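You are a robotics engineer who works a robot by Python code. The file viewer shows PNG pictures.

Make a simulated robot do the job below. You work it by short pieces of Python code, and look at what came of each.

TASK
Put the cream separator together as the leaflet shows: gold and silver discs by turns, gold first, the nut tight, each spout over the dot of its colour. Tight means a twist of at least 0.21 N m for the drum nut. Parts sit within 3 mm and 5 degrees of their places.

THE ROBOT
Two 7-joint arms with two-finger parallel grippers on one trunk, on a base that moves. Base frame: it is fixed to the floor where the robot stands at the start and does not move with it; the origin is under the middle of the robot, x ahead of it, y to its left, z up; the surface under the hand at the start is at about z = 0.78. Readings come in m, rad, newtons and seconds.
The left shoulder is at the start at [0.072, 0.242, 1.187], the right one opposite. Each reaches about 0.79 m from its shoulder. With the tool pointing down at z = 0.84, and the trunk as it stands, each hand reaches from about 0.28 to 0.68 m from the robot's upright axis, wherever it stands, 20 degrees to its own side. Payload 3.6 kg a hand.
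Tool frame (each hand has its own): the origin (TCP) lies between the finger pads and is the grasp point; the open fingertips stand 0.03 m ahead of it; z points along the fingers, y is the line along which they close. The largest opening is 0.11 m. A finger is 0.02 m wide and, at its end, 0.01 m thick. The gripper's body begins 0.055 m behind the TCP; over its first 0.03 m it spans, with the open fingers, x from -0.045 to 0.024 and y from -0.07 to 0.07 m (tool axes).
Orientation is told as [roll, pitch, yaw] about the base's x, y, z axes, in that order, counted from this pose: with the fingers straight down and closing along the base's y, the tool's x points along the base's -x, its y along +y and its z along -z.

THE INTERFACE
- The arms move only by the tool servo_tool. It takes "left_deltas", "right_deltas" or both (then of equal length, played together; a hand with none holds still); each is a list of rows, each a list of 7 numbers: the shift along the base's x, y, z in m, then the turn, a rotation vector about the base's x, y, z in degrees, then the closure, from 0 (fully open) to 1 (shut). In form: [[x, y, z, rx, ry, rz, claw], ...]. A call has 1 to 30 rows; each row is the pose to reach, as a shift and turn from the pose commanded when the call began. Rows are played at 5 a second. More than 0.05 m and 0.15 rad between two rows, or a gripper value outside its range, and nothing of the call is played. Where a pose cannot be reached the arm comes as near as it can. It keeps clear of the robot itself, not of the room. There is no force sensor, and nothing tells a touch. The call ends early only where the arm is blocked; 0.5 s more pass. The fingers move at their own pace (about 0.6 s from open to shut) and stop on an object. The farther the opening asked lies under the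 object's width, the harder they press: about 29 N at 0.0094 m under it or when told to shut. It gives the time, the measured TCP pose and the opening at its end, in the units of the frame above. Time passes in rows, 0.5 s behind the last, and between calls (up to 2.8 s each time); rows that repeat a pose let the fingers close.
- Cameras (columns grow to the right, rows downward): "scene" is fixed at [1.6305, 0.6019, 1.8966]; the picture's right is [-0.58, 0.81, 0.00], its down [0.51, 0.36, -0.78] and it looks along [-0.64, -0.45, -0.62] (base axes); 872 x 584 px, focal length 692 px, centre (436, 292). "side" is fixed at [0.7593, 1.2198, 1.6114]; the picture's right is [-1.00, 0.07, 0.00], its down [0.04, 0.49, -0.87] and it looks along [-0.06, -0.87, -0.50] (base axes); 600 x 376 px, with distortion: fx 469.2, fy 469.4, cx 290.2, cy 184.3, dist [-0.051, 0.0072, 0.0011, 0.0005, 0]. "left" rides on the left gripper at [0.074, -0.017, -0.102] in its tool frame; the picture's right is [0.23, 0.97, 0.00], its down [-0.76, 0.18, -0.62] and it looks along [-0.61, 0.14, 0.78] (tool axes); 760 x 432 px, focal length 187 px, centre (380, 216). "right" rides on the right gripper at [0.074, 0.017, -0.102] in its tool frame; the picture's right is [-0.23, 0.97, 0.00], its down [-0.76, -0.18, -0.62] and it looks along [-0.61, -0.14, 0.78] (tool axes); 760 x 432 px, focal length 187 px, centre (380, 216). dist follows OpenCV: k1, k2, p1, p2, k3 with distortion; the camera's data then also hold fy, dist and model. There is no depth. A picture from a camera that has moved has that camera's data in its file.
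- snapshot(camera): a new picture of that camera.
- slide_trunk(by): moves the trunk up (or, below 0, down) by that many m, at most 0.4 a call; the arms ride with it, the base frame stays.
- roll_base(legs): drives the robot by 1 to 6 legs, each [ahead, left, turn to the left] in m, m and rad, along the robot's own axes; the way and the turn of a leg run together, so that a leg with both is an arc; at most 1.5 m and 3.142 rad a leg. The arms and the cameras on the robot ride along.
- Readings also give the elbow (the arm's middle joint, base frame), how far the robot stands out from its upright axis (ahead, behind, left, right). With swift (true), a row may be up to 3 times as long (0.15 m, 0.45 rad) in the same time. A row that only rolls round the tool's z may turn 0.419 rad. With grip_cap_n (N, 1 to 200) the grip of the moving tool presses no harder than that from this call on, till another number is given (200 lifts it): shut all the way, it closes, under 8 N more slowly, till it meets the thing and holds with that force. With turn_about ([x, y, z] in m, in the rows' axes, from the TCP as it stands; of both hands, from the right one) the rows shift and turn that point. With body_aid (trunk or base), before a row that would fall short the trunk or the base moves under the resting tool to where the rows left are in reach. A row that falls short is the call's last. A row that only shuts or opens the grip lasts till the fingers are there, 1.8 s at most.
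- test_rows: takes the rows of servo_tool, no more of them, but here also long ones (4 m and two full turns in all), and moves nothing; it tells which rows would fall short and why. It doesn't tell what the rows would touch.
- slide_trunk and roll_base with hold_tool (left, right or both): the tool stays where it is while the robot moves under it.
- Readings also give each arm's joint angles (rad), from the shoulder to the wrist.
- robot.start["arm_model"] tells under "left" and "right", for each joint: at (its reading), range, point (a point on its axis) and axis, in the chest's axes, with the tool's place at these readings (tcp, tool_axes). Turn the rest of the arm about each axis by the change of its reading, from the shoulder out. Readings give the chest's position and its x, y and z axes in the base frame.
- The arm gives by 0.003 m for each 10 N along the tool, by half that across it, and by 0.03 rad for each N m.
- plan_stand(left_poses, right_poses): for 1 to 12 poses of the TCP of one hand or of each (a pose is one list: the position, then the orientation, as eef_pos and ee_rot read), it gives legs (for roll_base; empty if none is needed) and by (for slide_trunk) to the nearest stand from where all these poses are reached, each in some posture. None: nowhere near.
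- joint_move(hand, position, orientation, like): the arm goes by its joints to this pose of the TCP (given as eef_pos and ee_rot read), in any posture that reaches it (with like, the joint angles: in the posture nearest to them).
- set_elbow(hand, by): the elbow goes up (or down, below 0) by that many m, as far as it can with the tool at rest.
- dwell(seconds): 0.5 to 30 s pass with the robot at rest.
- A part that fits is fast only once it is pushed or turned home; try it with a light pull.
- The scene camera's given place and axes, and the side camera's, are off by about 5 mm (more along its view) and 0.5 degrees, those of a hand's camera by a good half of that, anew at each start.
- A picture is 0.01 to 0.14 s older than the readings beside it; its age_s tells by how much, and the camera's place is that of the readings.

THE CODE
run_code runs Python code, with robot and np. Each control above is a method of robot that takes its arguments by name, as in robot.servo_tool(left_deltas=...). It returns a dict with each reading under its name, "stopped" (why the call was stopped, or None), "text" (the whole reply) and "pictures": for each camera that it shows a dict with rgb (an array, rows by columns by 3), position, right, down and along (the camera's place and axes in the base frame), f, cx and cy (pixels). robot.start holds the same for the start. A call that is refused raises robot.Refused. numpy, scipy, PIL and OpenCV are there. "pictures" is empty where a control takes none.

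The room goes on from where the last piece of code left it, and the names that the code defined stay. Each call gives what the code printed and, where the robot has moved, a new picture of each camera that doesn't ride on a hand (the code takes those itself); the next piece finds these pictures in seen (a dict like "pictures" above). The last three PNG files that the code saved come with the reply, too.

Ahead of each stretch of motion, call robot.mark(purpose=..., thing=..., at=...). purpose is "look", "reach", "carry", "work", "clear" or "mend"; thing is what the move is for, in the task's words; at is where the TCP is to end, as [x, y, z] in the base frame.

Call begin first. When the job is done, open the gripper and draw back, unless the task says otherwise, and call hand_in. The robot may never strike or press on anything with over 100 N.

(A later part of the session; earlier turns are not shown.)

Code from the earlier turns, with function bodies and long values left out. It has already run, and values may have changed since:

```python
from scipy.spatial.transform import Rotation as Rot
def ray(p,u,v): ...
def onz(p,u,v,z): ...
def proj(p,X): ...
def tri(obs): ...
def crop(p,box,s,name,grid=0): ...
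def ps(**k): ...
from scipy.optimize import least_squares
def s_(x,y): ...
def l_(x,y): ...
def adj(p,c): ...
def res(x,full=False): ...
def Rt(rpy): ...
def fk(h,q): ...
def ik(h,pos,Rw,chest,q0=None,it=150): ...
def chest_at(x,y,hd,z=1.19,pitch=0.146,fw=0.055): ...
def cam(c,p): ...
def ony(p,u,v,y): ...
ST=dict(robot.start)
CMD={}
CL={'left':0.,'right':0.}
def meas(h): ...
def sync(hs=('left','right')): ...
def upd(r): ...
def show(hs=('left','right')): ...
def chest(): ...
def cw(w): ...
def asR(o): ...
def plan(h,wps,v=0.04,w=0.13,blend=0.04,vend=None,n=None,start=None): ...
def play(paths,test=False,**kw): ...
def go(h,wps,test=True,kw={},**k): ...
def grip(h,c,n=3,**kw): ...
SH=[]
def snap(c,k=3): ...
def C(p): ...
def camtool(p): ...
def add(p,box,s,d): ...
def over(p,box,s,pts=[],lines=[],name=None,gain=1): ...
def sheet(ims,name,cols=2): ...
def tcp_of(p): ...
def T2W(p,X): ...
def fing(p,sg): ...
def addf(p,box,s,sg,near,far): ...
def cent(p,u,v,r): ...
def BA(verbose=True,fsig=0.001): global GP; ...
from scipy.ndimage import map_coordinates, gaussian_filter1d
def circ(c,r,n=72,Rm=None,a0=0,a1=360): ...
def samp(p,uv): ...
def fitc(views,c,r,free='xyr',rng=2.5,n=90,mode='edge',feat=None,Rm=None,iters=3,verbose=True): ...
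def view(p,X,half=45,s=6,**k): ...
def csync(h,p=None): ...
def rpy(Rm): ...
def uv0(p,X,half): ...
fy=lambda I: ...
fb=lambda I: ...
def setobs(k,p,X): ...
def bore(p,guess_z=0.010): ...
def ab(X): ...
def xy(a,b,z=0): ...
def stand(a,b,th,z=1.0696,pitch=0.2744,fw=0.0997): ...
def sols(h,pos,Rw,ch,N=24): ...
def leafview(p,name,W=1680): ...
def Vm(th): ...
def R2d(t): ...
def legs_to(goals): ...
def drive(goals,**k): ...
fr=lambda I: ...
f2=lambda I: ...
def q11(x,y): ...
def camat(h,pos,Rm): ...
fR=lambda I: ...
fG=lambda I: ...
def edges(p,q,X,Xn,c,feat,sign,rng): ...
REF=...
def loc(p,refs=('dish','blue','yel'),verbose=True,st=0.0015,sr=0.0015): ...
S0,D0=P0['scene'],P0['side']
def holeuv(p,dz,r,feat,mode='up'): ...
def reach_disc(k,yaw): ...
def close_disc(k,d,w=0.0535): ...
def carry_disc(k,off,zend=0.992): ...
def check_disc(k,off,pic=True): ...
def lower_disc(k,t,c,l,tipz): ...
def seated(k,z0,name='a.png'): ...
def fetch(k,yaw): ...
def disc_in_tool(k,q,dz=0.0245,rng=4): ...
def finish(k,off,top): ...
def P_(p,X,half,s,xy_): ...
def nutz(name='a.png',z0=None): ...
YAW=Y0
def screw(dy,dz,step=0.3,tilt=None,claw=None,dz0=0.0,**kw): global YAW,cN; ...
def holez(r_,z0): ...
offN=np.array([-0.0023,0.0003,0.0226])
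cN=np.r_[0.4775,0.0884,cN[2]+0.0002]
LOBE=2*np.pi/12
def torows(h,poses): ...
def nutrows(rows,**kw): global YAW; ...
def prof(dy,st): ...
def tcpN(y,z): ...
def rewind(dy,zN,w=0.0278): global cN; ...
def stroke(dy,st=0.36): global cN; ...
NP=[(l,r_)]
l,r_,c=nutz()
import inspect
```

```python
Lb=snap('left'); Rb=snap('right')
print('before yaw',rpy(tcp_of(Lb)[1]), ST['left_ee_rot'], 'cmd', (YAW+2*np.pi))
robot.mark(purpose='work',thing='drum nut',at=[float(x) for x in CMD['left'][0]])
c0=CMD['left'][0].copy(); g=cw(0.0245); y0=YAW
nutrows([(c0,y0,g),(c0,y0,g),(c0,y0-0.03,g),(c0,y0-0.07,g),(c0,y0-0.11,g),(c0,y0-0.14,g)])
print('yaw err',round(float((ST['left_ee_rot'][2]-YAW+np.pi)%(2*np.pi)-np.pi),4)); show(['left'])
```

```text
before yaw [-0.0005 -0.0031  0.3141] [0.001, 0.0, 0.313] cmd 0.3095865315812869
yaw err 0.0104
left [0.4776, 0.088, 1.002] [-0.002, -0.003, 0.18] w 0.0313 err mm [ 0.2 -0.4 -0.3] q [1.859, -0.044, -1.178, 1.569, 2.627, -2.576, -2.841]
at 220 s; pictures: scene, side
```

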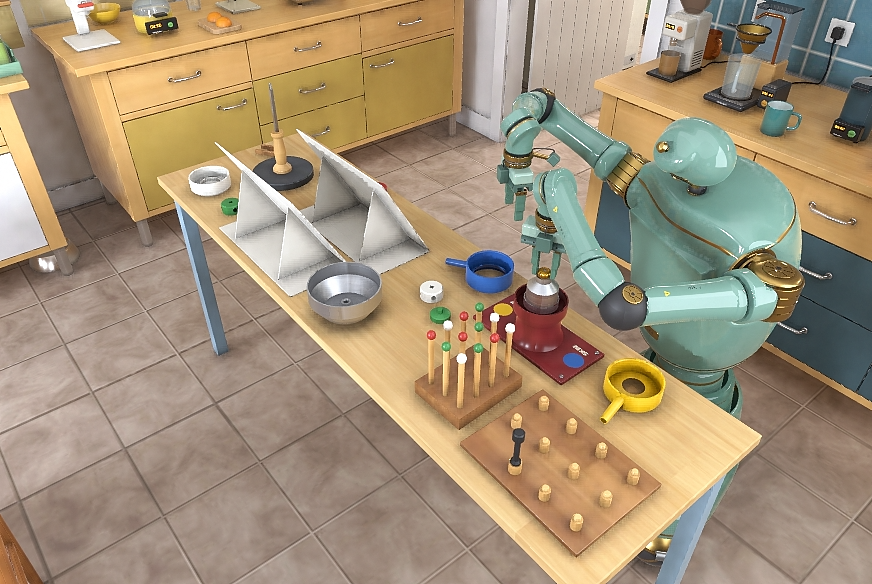

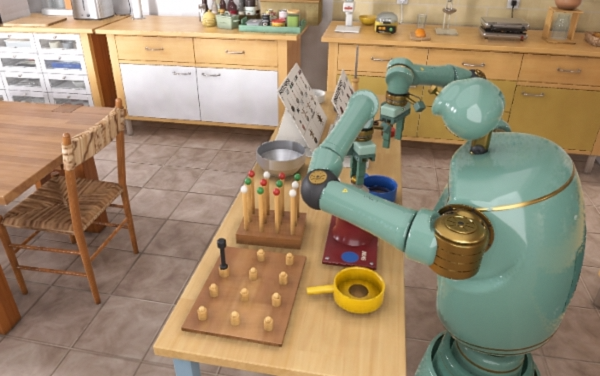

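```python
La=snap('left'); Ra=snap('right')
print('after',rpy(tcp_of(La)[1]),'cmd',YAW+2*np.pi, 'err',rpy(tcp_of(La)[1])[2]-(YAW+2*np.pi))
c=np.array([0.4775,0.0885,0.975])
sheet([view(Lb,c,30,8),view(La,c,30,8),view(Rb,c,30,8),view(Ra,c,30,8)],'a.png')
```

```text
after [-0.0032 -0.0039  0.1806] cmd 0.16958653158128723 err 0.011013217170074613
at 220 s; pictures: a.png
```

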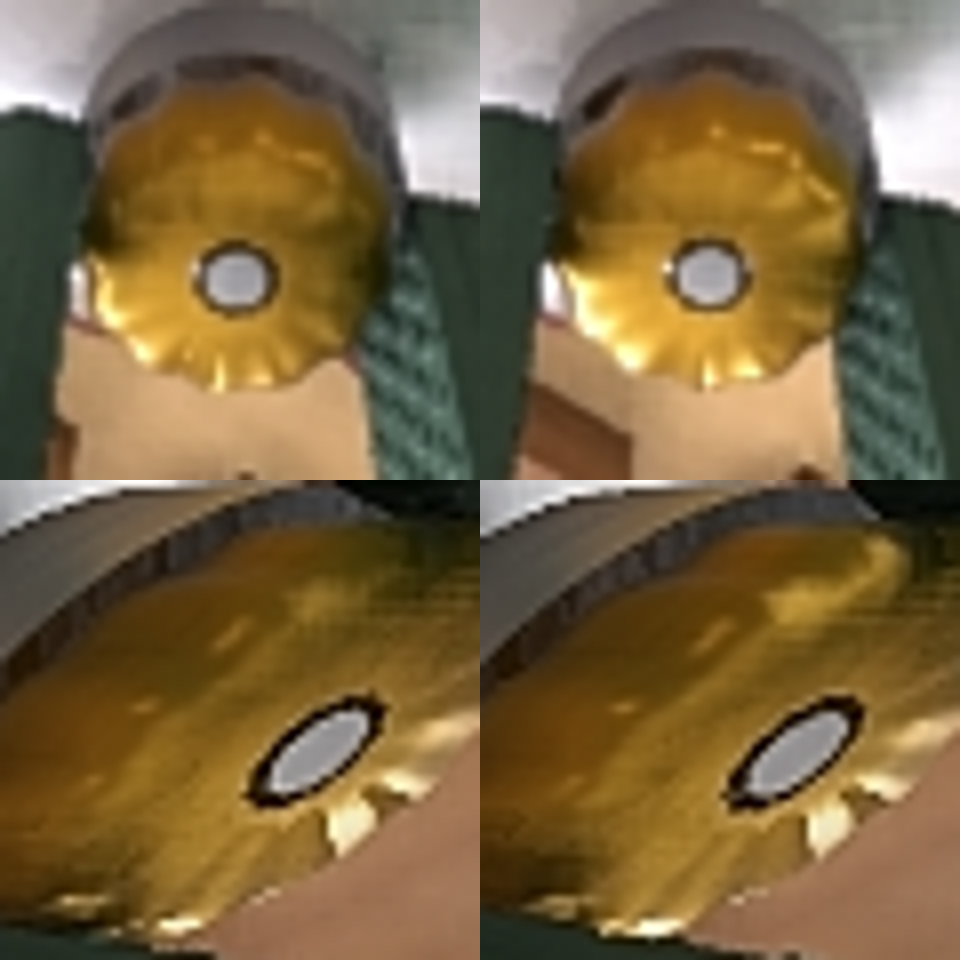

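```python
crop(Ra,(0,0,760,432),2,'a.png'); crop(La,(0,0,760,432),2,'b.png')
Sc=snap('scene'); Sd=snap('side')
sheet([crop(Sc,(435,235,535,305),7,'t.png'),crop(Sc,(585,350,685,430),6,'t.png'),crop(Sd,(295,255,395,325),7,'t.png'),crop(Sd,(330,160,430,230),7,'t.png')],'c.png')
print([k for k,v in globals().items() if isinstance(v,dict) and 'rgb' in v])
print(len(SH))
```

```text
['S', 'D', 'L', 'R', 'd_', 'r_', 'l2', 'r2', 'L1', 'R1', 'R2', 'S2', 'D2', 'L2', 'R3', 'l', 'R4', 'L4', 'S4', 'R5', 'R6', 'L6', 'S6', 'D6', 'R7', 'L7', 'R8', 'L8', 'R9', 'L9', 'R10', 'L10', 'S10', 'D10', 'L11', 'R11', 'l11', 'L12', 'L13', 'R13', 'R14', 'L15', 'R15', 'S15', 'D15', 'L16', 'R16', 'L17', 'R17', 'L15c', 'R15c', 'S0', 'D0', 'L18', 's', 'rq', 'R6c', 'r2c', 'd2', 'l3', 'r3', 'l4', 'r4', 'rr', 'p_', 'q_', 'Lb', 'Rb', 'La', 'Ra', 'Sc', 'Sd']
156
at 220 s; pictures: b.png, t.png, c.png
```

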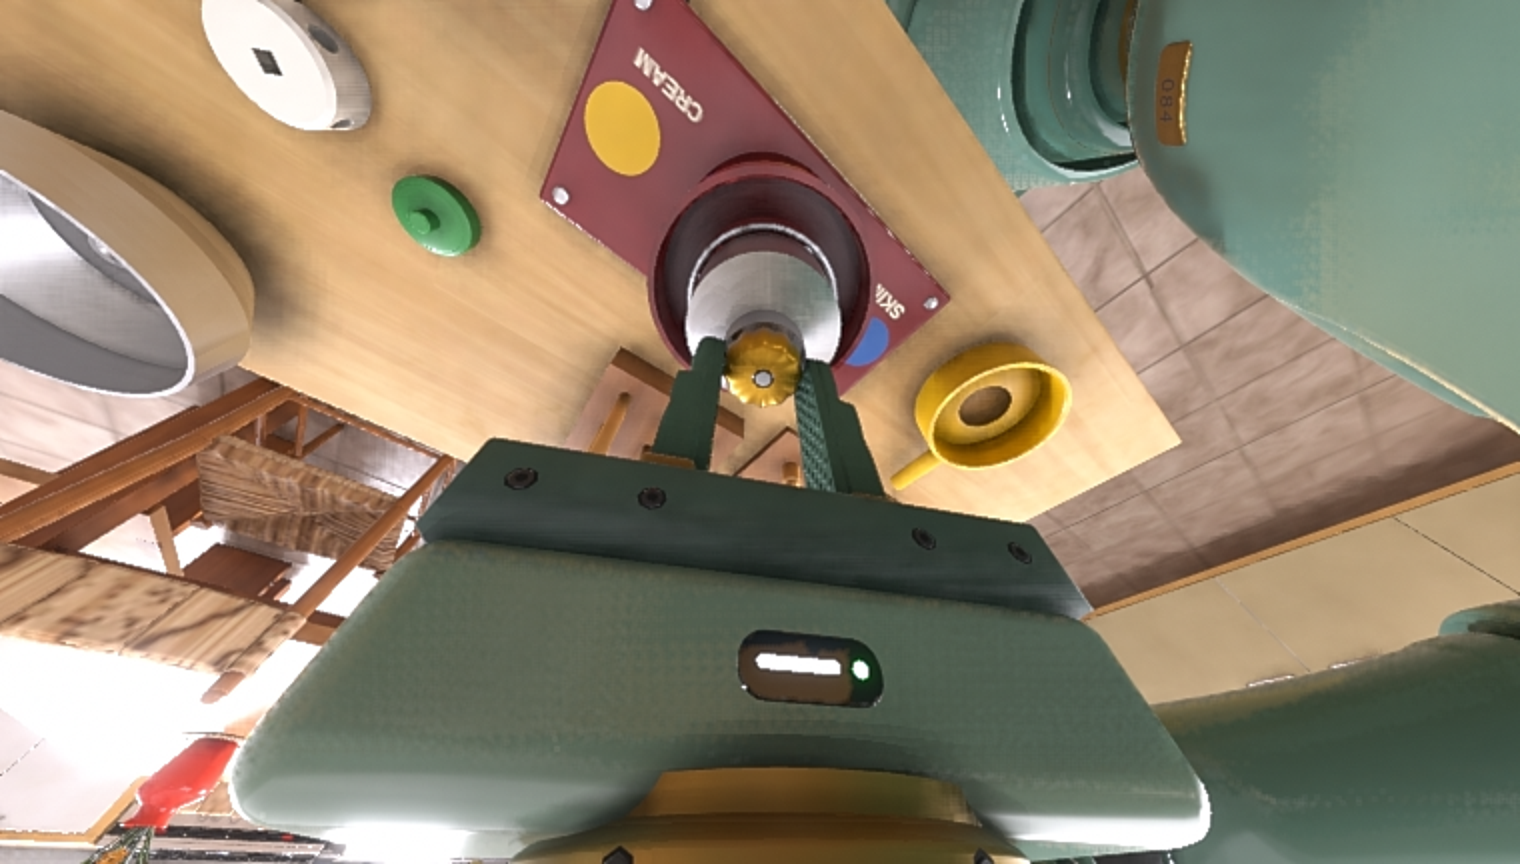

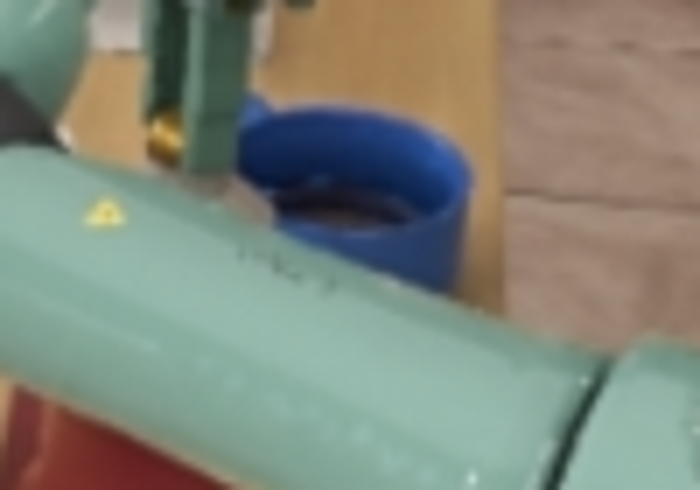

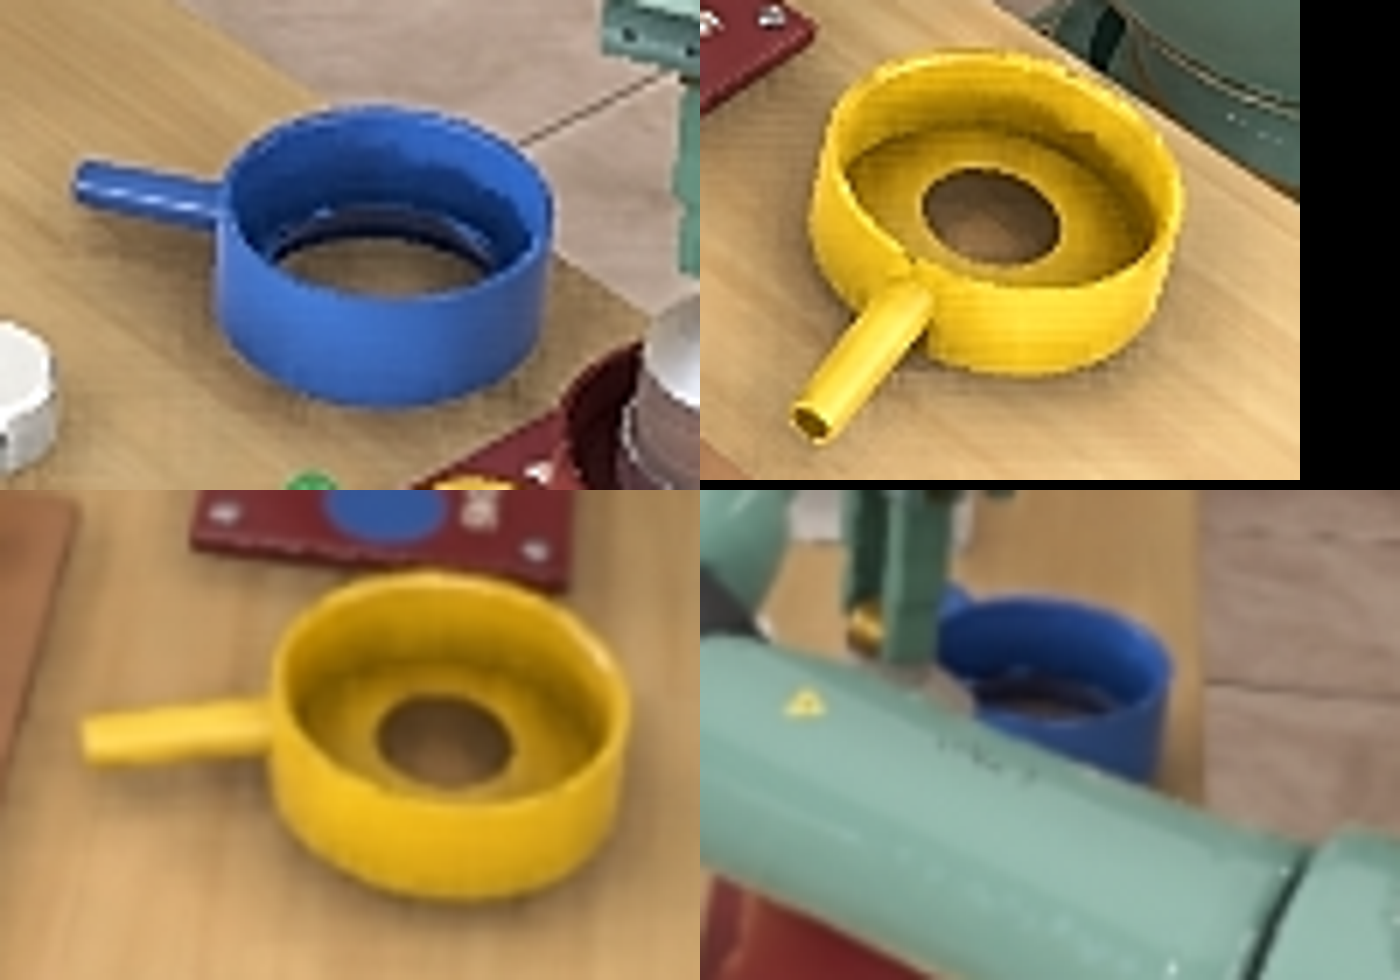

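```python
crop(Ra,(0,0,760,432),2,'a.png')
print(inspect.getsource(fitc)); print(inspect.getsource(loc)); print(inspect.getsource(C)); print(REF)
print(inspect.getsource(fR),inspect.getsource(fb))
print(type(SH), type(SH[0]) if isinstance(SH,list) else list(SH)[:5])
def vis(X,pp):
    q=C(pp); d=np.array(X)-q['position']; z=d@q['along']
    if z<0.03: return None
    u,v=proj(q,X)[0]; H,W=pp['rgb'].shape[:2]
    if 0<u<W and 0<v<H: return (round(float(q['f']/z)),int(u),int(v))
for nm,X in [('blue',[0.335,-0.125,0.82]),('yel',[0.505,0.375,0.82])]:
    print(nm)
    for k,v in list(globals().items()):
        if isinstance(v,dict) and 'rgb' in v:
            r=vis(X,v)
            if r and r[0]>550: print(' ',k,r,np.round(v['position'],2))
```

```text
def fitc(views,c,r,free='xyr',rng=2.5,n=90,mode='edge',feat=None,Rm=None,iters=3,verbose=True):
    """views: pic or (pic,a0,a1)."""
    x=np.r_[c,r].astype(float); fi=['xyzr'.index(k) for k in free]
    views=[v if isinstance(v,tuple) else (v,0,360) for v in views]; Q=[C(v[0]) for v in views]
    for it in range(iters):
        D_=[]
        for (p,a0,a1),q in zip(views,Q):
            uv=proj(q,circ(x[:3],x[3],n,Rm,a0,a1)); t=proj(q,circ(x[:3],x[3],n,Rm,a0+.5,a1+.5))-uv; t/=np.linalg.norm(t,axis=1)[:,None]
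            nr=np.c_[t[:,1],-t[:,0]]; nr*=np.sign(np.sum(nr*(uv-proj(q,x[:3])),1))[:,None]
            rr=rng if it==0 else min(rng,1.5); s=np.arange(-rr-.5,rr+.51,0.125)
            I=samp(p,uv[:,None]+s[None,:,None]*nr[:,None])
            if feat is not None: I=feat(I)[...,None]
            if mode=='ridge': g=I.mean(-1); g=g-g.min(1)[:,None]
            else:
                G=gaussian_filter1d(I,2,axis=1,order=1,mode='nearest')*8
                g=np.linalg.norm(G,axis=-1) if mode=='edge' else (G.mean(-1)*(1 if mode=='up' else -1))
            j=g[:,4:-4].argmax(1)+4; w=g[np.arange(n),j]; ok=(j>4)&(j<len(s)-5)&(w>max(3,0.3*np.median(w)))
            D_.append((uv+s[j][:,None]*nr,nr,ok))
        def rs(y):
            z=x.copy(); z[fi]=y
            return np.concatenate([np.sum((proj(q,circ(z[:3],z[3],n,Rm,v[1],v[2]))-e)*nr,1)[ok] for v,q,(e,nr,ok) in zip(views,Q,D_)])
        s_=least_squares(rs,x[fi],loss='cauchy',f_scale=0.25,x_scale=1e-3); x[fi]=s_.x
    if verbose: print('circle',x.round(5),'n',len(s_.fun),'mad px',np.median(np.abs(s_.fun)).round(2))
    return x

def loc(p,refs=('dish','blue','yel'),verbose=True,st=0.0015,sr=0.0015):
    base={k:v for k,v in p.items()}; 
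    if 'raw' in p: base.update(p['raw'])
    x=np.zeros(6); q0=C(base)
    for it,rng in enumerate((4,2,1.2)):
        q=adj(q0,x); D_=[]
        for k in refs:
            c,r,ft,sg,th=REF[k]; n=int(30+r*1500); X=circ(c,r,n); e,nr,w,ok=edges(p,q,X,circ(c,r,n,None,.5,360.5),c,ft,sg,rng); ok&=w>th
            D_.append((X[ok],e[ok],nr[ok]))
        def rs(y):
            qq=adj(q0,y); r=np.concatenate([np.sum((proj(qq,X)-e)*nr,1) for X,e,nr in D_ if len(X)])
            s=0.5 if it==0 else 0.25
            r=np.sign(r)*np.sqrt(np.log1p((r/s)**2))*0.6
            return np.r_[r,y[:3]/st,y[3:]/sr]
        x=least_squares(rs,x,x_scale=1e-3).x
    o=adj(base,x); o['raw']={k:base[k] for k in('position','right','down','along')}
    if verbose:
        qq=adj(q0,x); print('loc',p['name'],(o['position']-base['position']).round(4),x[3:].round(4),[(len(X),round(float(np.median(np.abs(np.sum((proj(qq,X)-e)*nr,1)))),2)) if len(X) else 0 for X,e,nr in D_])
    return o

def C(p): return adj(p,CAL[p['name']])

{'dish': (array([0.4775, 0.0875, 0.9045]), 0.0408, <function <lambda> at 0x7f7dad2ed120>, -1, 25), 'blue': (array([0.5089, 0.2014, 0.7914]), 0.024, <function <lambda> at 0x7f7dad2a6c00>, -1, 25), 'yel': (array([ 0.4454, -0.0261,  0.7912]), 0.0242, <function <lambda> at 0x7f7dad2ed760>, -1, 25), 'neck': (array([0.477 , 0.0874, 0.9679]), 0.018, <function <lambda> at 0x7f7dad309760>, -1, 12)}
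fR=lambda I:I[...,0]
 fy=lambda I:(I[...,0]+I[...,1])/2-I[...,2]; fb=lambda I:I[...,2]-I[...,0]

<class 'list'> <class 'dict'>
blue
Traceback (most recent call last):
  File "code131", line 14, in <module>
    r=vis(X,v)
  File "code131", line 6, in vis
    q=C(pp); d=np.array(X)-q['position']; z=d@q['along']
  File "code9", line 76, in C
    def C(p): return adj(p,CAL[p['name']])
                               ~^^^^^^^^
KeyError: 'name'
at 220 s; pictures: a.png
```

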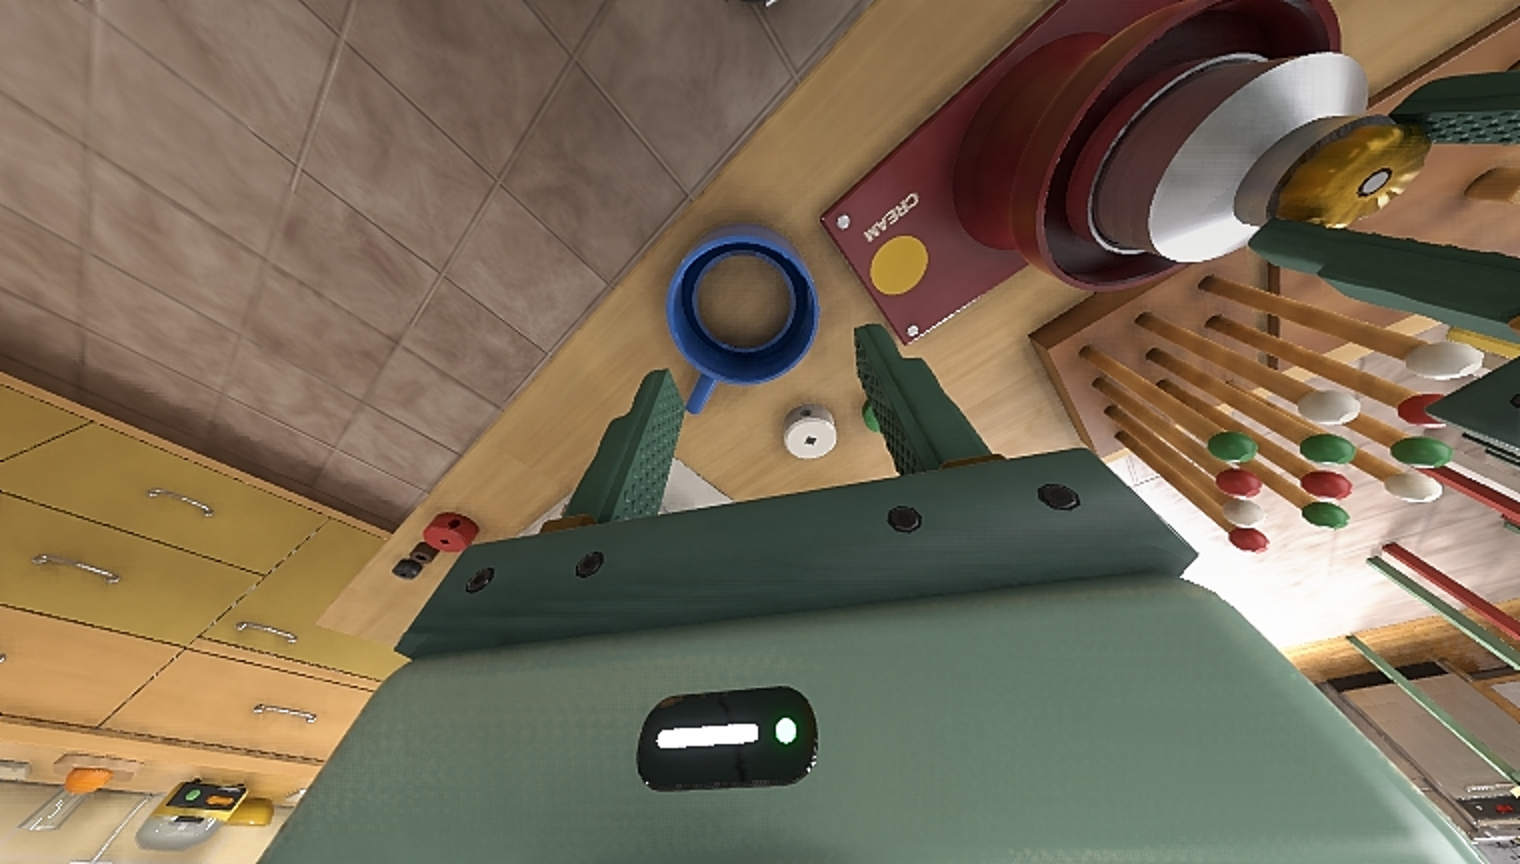

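```python
for nm,X in [('blue',[0.335,-0.125,0.82]),('yel',[0.505,0.375,0.82])]:
    print(nm)
    for i,v in enumerate(SH):
        if 'name' not in v: continue
        r=vis(X,v)
        if r and r[0]>750: print(' ',i,v['name'],r,np.round(v['position'],2))
Rac=loc(Ra,refs=('yel',)); 
sheet([view(Ra,[0.335,-0.135,0.82],58,7),view(La,[0.52,0.375,0.82],58,7)],'a.png')
```

```text
blue
  22 right (763, 187, 172) [0.42 0.14 1.05]
  42 left (769, 185, 160) [0.42 0.13 1.05]
  44 left (804, 175, 164) [0.42 0.13 1.04]
  50 left (805, 176, 163) [0.42 0.13 1.04]
  51 left (803, 176, 164) [0.42 0.13 1.04]
  57 left (806, 176, 163) [0.42 0.13 1.04]
  58 left (806, 176, 162) [0.42 0.13 1.04]
  64 left (803, 175, 164) [0.42 0.13 1.04]
  65 left (802, 176, 164) [0.42 0.13 1.04]
  71 left (796, 178, 160) [0.42 0.13 1.04]
  72 left (802, 177, 162) [0.42 0.13 1.04]
  80 left (788, 180, 162) [0.42 0.13 1.04]
  81 left (789, 179, 163) [0.42 0.13 1.04]
  87 left (776, 183, 160) [0.42 0.13 1.05]
  88 left (777, 183, 161) [0.42 0.13 1.05]
  94 left (771, 183, 160) [0.42 0.13 1.05]
  95 left (773, 182, 159) [0.42 0.13 1.05]
  101 left (757, 186, 159) [0.42 0.14 1.06]
  102 left (757, 186, 160) [0.42 0.14 1.06]
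  109 left (753, 189, 157) [0.42 0.13 1.06]
yel
  36 left (792, 279, 22) [0.63 0.42 1.15]
  40 left (792, 279, 22) [0.63 0.42 1.15]
loc right [-0.0008  0.0008  0.0008] [ 0.0003  0.0001 -0.    ] [(66, 0.07)]
at 220 s; pictures: a.png
```

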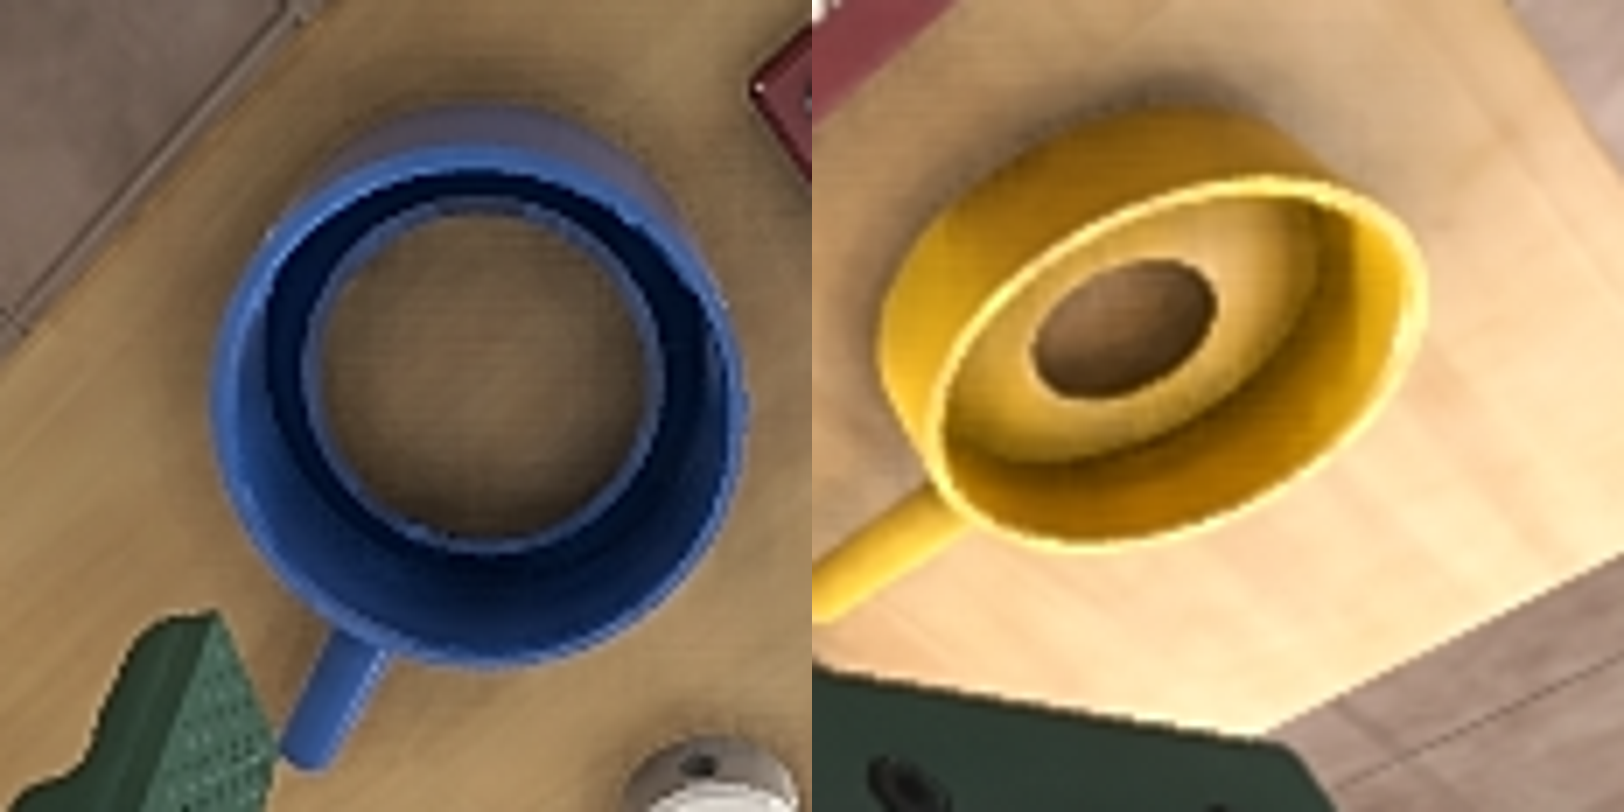

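```python
Rac=loc(Ra,refs=('yel',),verbose=False); Lac=loc(La,refs=('yel','blue'))
Lx=loc(SH[50])
# rough centres
print(onz(C(Rac),*(proj(C(Rac),[0.335,-0.135,0.82])[0].astype(int)-58+np.array([481,410])/7),0.835))
def ov(c,rs,views,name):
    ln=[circ([c[0],c[1],z],r,48) for z,r in rs]
    sheet([view(p,[c[0],c[1],0.815],h,s,lines=ln) for p,h,s in views],name)
cB=onz(C(Rac),*(proj(C(Rac),[0.335,-0.135,0.82])[0].astype(int)-58+np.array([481,410])/7),0.835)
cB=np.array(cB).ravel()
ov(cB,[(0.835,0.062),(0.779,0.062)],[(Rac,58,6),(Sc,44,8),(Lx,80,4),(D0,44,8)],'a.png')
```

```text
loc left [-0.0011  0.0009  0.0006] [ 0.0003  0.0008 -0.0006] [(66, 0.06), (37, 0.06)]
loc left [-0.0011  0.0014 -0.0004] [-0.0005  0.0002  0.001 ] [(62, 0.15), (66, 0.06), (33, 0.06)]
[ 0.3467 -0.1211  0.835 ]
at 220 s; pictures: a.png
```

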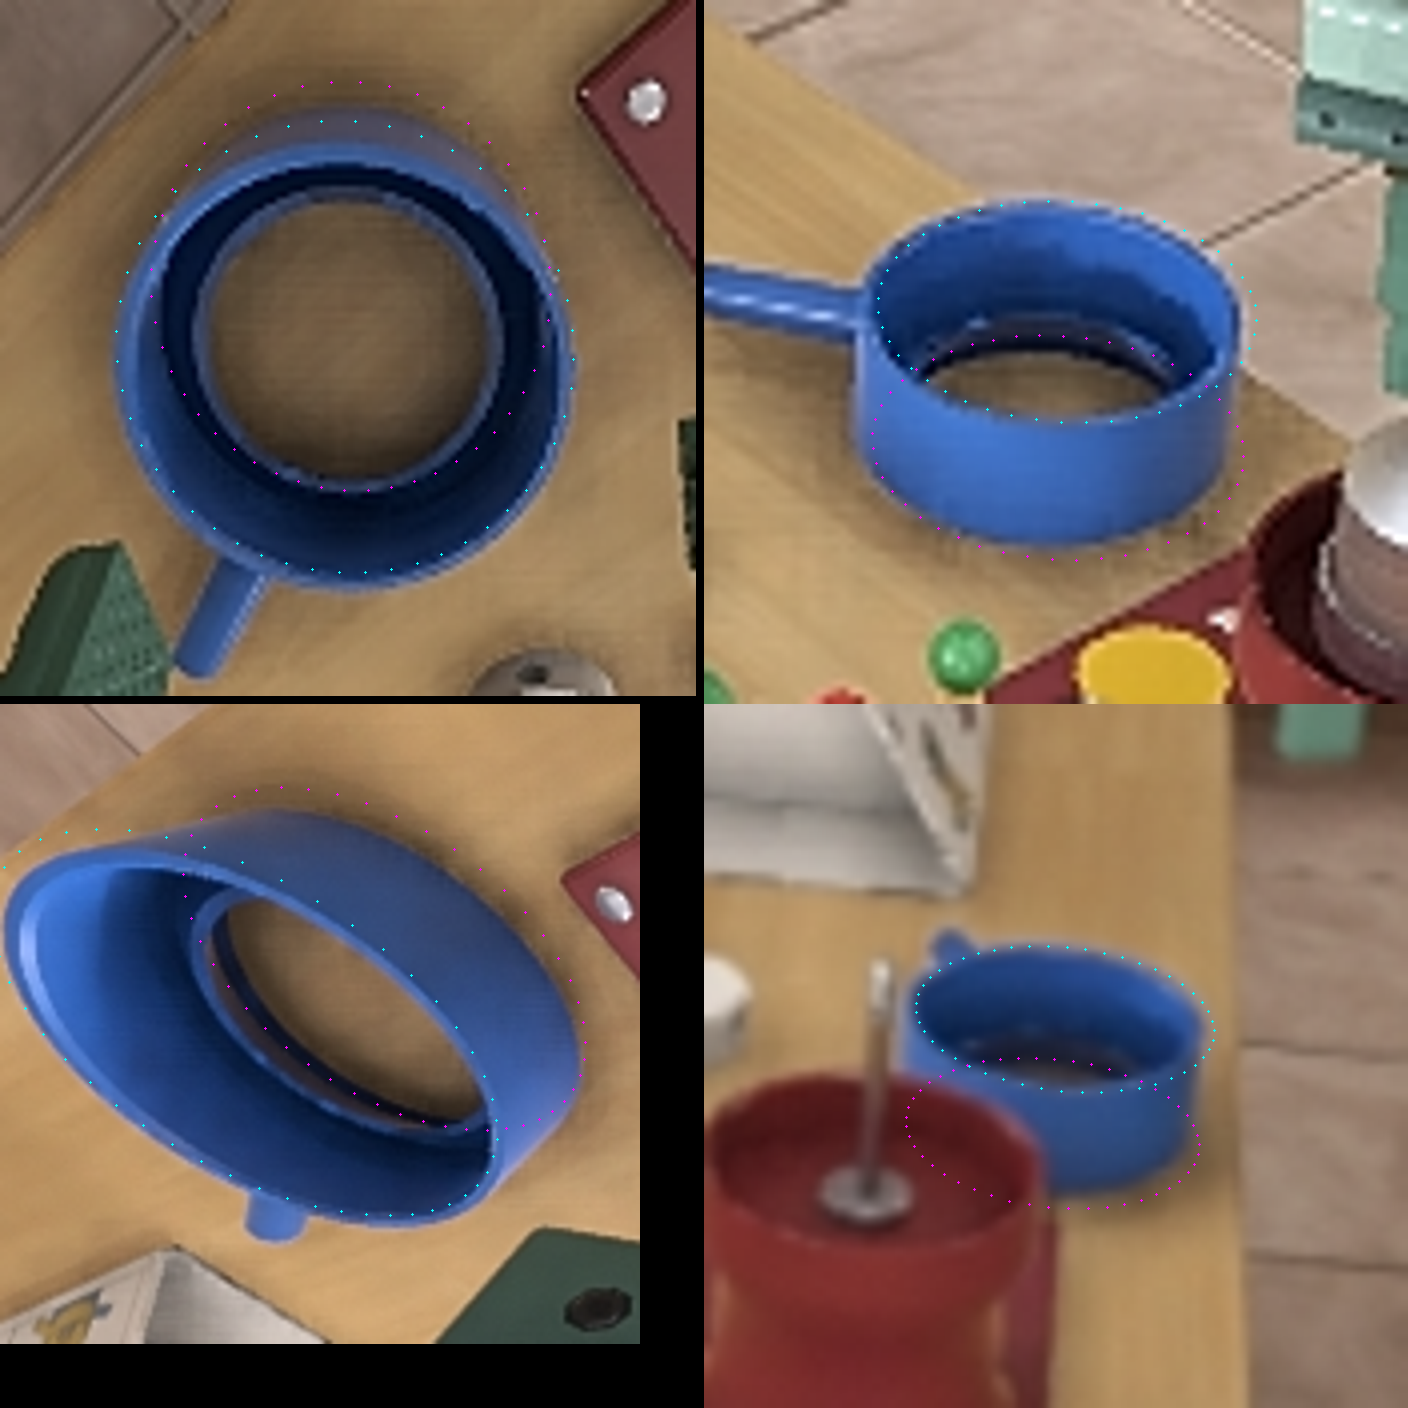

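```python
from scipy.spatial import ConvexHull
def silpts(q,x,n=120,Rm=None):
    top=circ([x[0],x[1],x[2]],x[4],n); bot=circ([x[0],x[1],x[3]],x[4],n)
    if Rm is not None:
        c=np.array([x[0],x[1],x[2]]); top=(top-c)@Rm.T+c; bot=(bot-c)@Rm.T+c
    return proj(q,np.r_[top,bot])
def fitcyl(views,x0,feat,free=(0,1,2,3,4),rngs=(6,3,1.5,1.2),th=8,verbose=True,n=120,tilt=False,Rm0=None):
    x=np.r_[np.array(x0,float),0,0]; free=list(free)+([5,6] if tilt else []); Q=[C(v) for v in views]
    RM=lambda z:Rot.from_rotvec([z[5],z[6],0]).as_matrix()@(np.eye(3) if Rm0 is None else Rm0)
    for rr in rngs:
        D_=[]
        for p,q in zip(views,Q):
            uv=silpts(q,x,n,RM(x)); idx=ConvexHull(uv).vertices
            nb=(idx//n)*n+(idx+1)%n; pb=(idx//n)*n+(idx-1)%n
            t=uv[nb]-uv[pb]; t/=np.linalg.norm(t,axis=1)[:,None]; nr=np.c_[t[:,1],-t[:,0]]; nr*=np.sign(np.sum(nr*(uv[idx]-uv.mean(0)),1))[:,None]
            s=np.arange(-rr-.5,rr+.51,0.125); I=feat(samp(p,uv[idx][:,None]+s[None,:,None]*nr[:,None]))
            g=-gaussian_filter1d(I,3,axis=1,order=1,mode='nearest')*8; j=g[:,4:-4].argmax(1)+4; w=g[np.arange(len(idx)),j]; ok=(j>4)&(j<len(s)-5)&(w>th)
            D_.append((idx[ok],(uv[idx]+s[j][:,None]*nr)[ok],nr[ok]))
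        def rs(y,split=False):
            z=x.copy(); z[free]=y; o=[np.sum((silpts(q,z,n,RM(z))[i]-e)*nr,1) for q,(i,e,nr) in zip(Q,D_)]
            return o if split else np.concatenate(o)
        s_=least_squares(rs,x[free],loss='cauchy',f_scale=0.3 if rr<4 else 1,x_scale=1e-3); x[free]=s_.x
    if verbose: print('cyl',x.round(4),[(len(r),round(float(np.median(np.abs(r))),2)) if len(r) else 0 for r in rs(s_.x,True)])
    return x
xB=fitcyl([Rac,Sc,Lx,D0],[0.350,-0.127,0.833,0.78,0.062],fb)
for vs in ([Rac,Lx],[Sc,Lx],[Rac,Sc]): fitcyl(vs,xB[:5],fb)
fY=lambda I:(I[...,0]+I[...,1])/2-I[...,2]*1.6
Ly=loc(SH[36],refs=('blue','yel')) if False else SH[36]
xY=fitcyl([Lac,Sc,Sd,Ly],[0.505,0.375,0.825,0.78,0.062],fY,rngs=(8,6,3,1.5,1.2))
ln=[circ([*xB[:2],xB[2]],xB[4],48),circ([*xB[:2],xB[3]],xB[4],48),circ([*xY[:2],xY[2]],xY[4],48),circ([*xY[:2],xY[3]],xY[4],48)]
sheet([view(p,[*xB[:2],0.815],h,s,lines=ln[:2]) for p,h,s in [(Rac,58,5),(Lx,75,4),(Sc,42,7)]]+[view(p,[*xY[:2],0.815],h,s,lines=ln[2:]) for p,h,s in [(Lac,58,5),(Ly,95,3),(Sc,48,6)]],'a.png',cols=3)
```

```text
cyl [ 0.3498 -0.1267  0.8331  0.7852  0.0632  0.      0.    ] [(118, 0.18), (120, 0.2), (118, 0.06), (89, 0.3)]
cyl [ 0.3498 -0.1268  0.833   0.7852  0.0633  0.      0.    ] [(118, 0.09), (118, 0.07)]
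cyl [ 0.3498 -0.1262  0.8336  0.7854  0.0629  0.      0.    ] [(120, 0.17), (118, 0.06)]
cyl [ 0.3498 -0.1267  0.8327  0.7857  0.0634  0.      0.    ] [(118, 0.07), (120, 0.18)]
cyl [0.5147 0.3483 0.8243 0.7863 0.0614 0.     0.    ] [(109, 0.09), (99, 0.21), (112, 0.29), (78, 0.56)]
at 220 s; pictures: a.png
```

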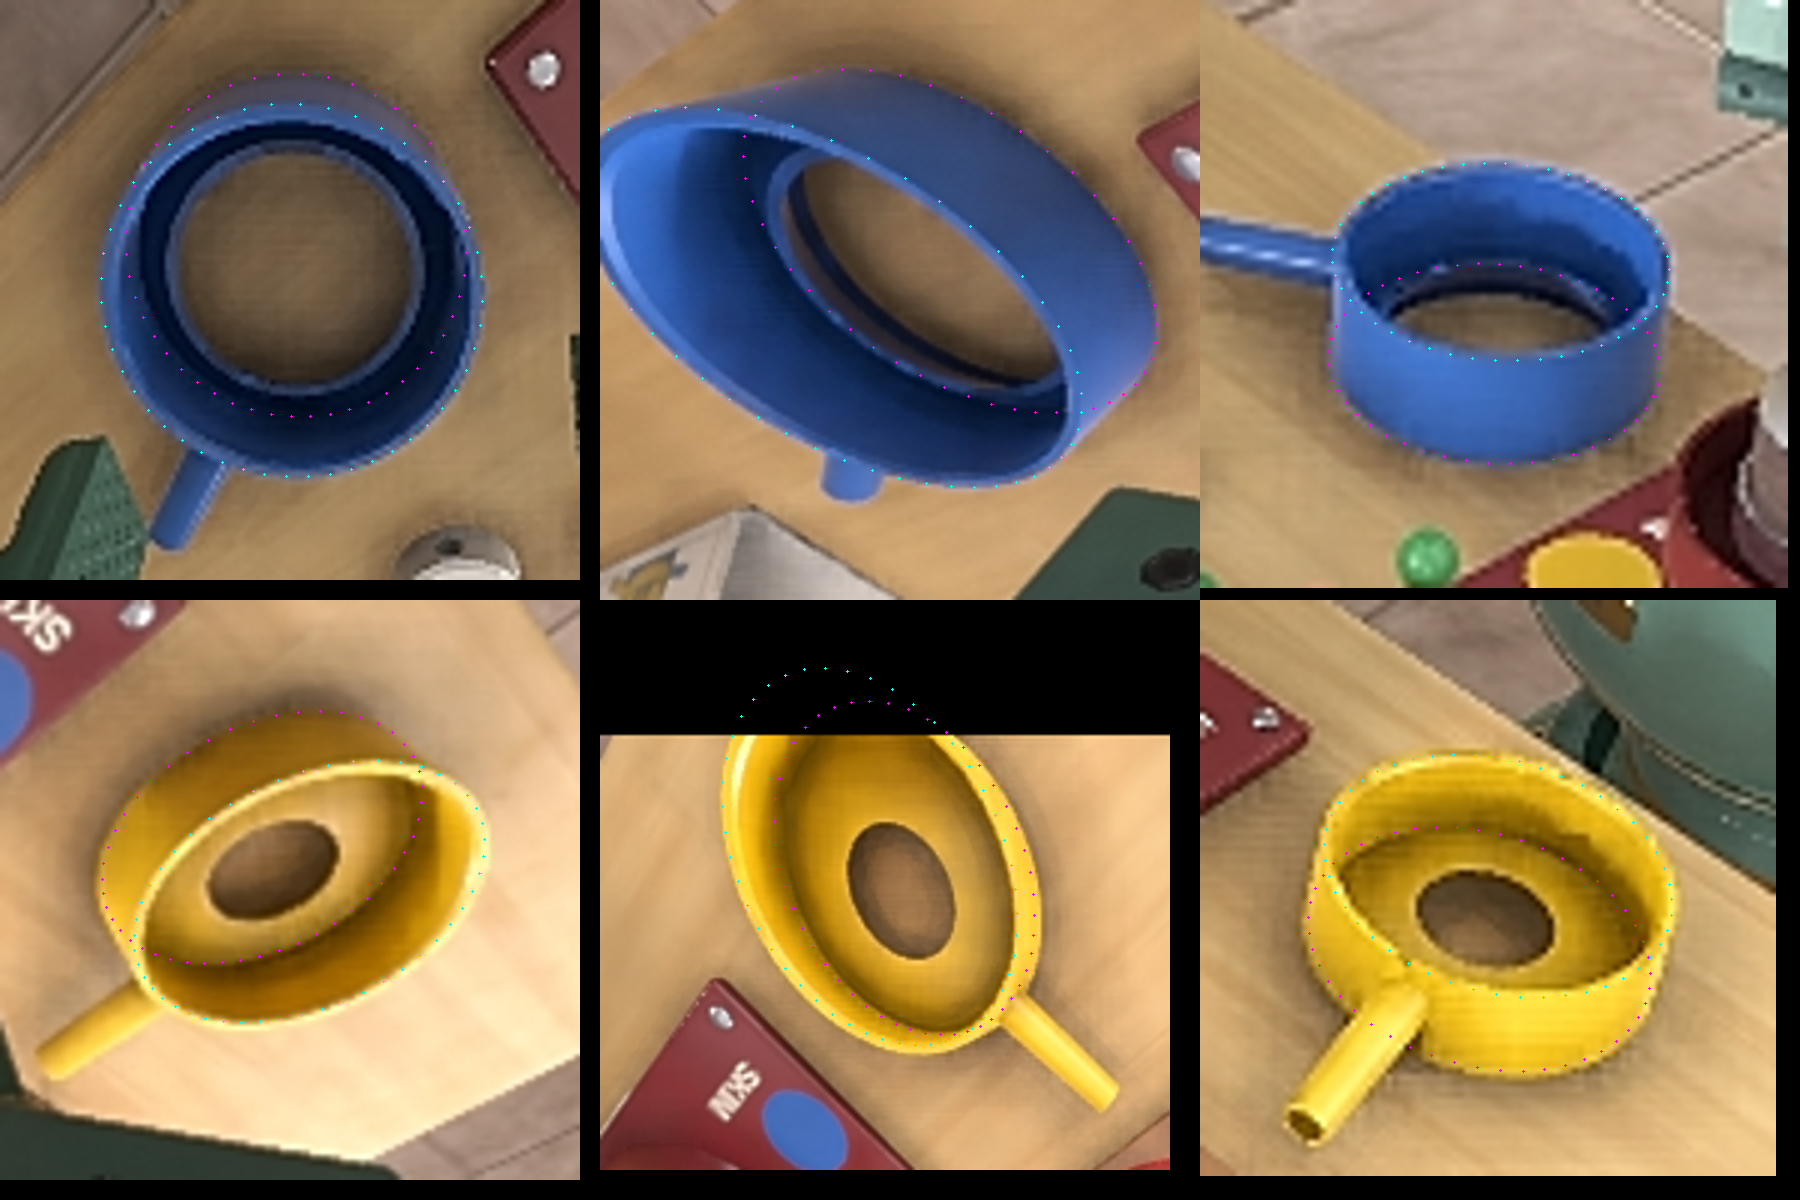

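```python
def uvc(p,X,half,s,px):
    u,v=proj(C(p),X)[0]; return (int(u)-half+px[0]/s,int(v)-half+px[1]/s)
tipB=tri([(C(Sc),435+80/7,235+182/7),(C(Rac),*uvc(Ra,[0.335,-0.135,0.82],58,7,(301,765)))]); print('tipB',tipB)
tipY=tri([(C(Sc),585+(812-700)/6,350+422/6),(C(Sd),295+83/7,255+(742-490)/7),(C(Lac),*uvc(Lac,[*xY[:2],0.815],58,5,(44,1064-600)))]); print('tipY',tipY)
fitcyl([S0,D0],xY[:5],fY,free=(0,1)); fitcyl([Sc,Sd],xY[:5],fY,free=(0,1))
cH=[0.4775,0.0875]
ln=[circ([*cH,0.904],0.062,60),circ([*cH,0.904],0.058,60),circ([*cH,0.935],0.0405,40)]
sheet([view(Lac,[*cH,0.904],66,7,lines=ln,gain=1.4),over(Rac,(490,0,690,160),5,lines=ln,gain=1.4)],'a.png')
```

```text
tipB (array([ 0.3647, -0.2567,  0.7992]), [array([-0.6, -0.6]), array([ 0.4, -0.9])])
tipY (array([0.6441, 0.3355, 0.7985]), [array([-0.6,  0.4]), array([-0.1, -0.3]), array([ 0.8, -0.1])])
cyl [0.5146 0.3485 0.8243 0.7863 0.0614 0.     0.    ] [(101, 0.21), (113, 0.21)]
cyl [0.5145 0.3484 0.8243 0.7863 0.0614 0.     0.    ] [(100, 0.21), (112, 0.29)]
at 220 s; pictures: a.png
```

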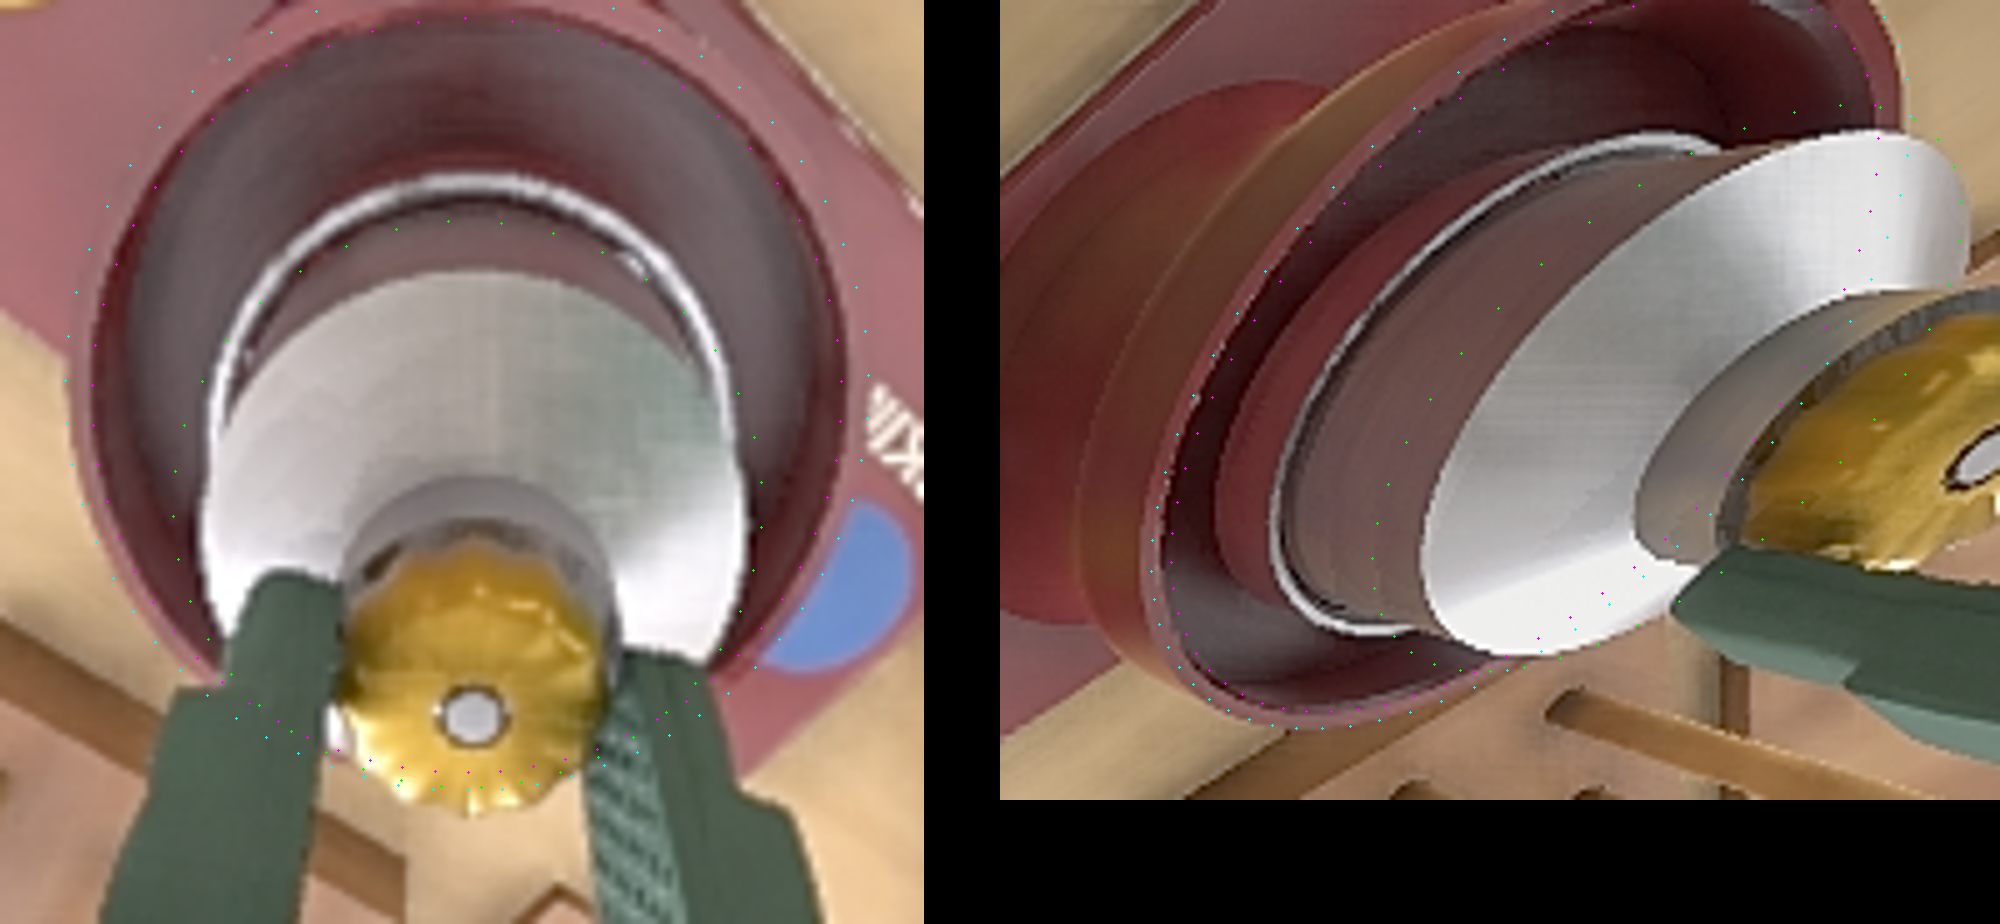

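```python
Lxx=loc(SH[50],verbose=False)
xH=fitc([Lac,Lxx,Rac],[*cH,0.903],0.059,free='xyzr',mode='up',feat=fR,rng=2.5)
fitc([Lac,Lxx],[*cH,0.903],0.059,free='xyzr',mode='up',feat=fR,rng=2.5)
fitc([Lac,Rac],[*cH,0.903],0.059,free='xyzr',mode='up',feat=fR,rng=2.5)
xS=fitc([Lac,Rac],[*cH,0.943],0.037,free='xyzr',mode='edge',rng=3)
xlip=fitc([Rac,Lx],[*xB[:2],0.797],0.048,free='xyzr',mode='down',feat=lambda I:I[...,2],rng=3)
xlipi=fitc([Rac],[*xB[:2],xlip[2]],0.045,free='r',mode='up',feat=fb,rng=2)
xhole=fitc([Lac,Sc,Sd],[*xY[:2],0.80],0.024,free='xyzr',mode='up',feat=fG,rng=4)
ln=[circ(xH[:3],xH[3],60),circ(xH[:3],xH[3]+.004,60),circ(xS[:3],xS[3],40)]
l2_=[circ(xlip[:3],xlip[3],60),circ([*xB[:3]],0.063,60),circ([*xB[:3]],0.059,60)]
l3_=[circ(xhole[:3],xhole[3],60),circ([*xY[:3]],0.063,60),circ([*xY[:3]],0.059,60),circ([*xY[:2],0.79],0.059,60)]
sheet([view(Lxx,[*cH,0.904],90,5,lines=ln,gain=1.4),over(Rac,(500,0,680,160),5,lines=ln,gain=1.4),view(Lx,[*xB[:2],0.815],88,5,lines=l2_,gain=1.5),view(Lac,[*xY[:2],0.81],50,9,lines=l3_)],'a.png')
```

```text
circle [0.4769 0.0878 0.9016 0.0592] n 192 mad px 0.13
circle [0.477  0.0877 0.9011 0.0593] n 135 mad px 0.12
circle [0.4768 0.0876 0.9022 0.0591] n 124 mad px 0.15
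circle [0.4777 0.0883 0.9397 0.0366] n 133 mad px 0.13
circle [ 0.3498 -0.1266  0.8002  0.0464] n 141 mad px 0.12
circle [ 0.3498 -0.1267  0.8002  0.0419] n 90 mad px 0.12
circle [0.5155 0.3487 0.8008 0.0245] n 270 mad px 0.12
at 220 s; pictures: a.png
```

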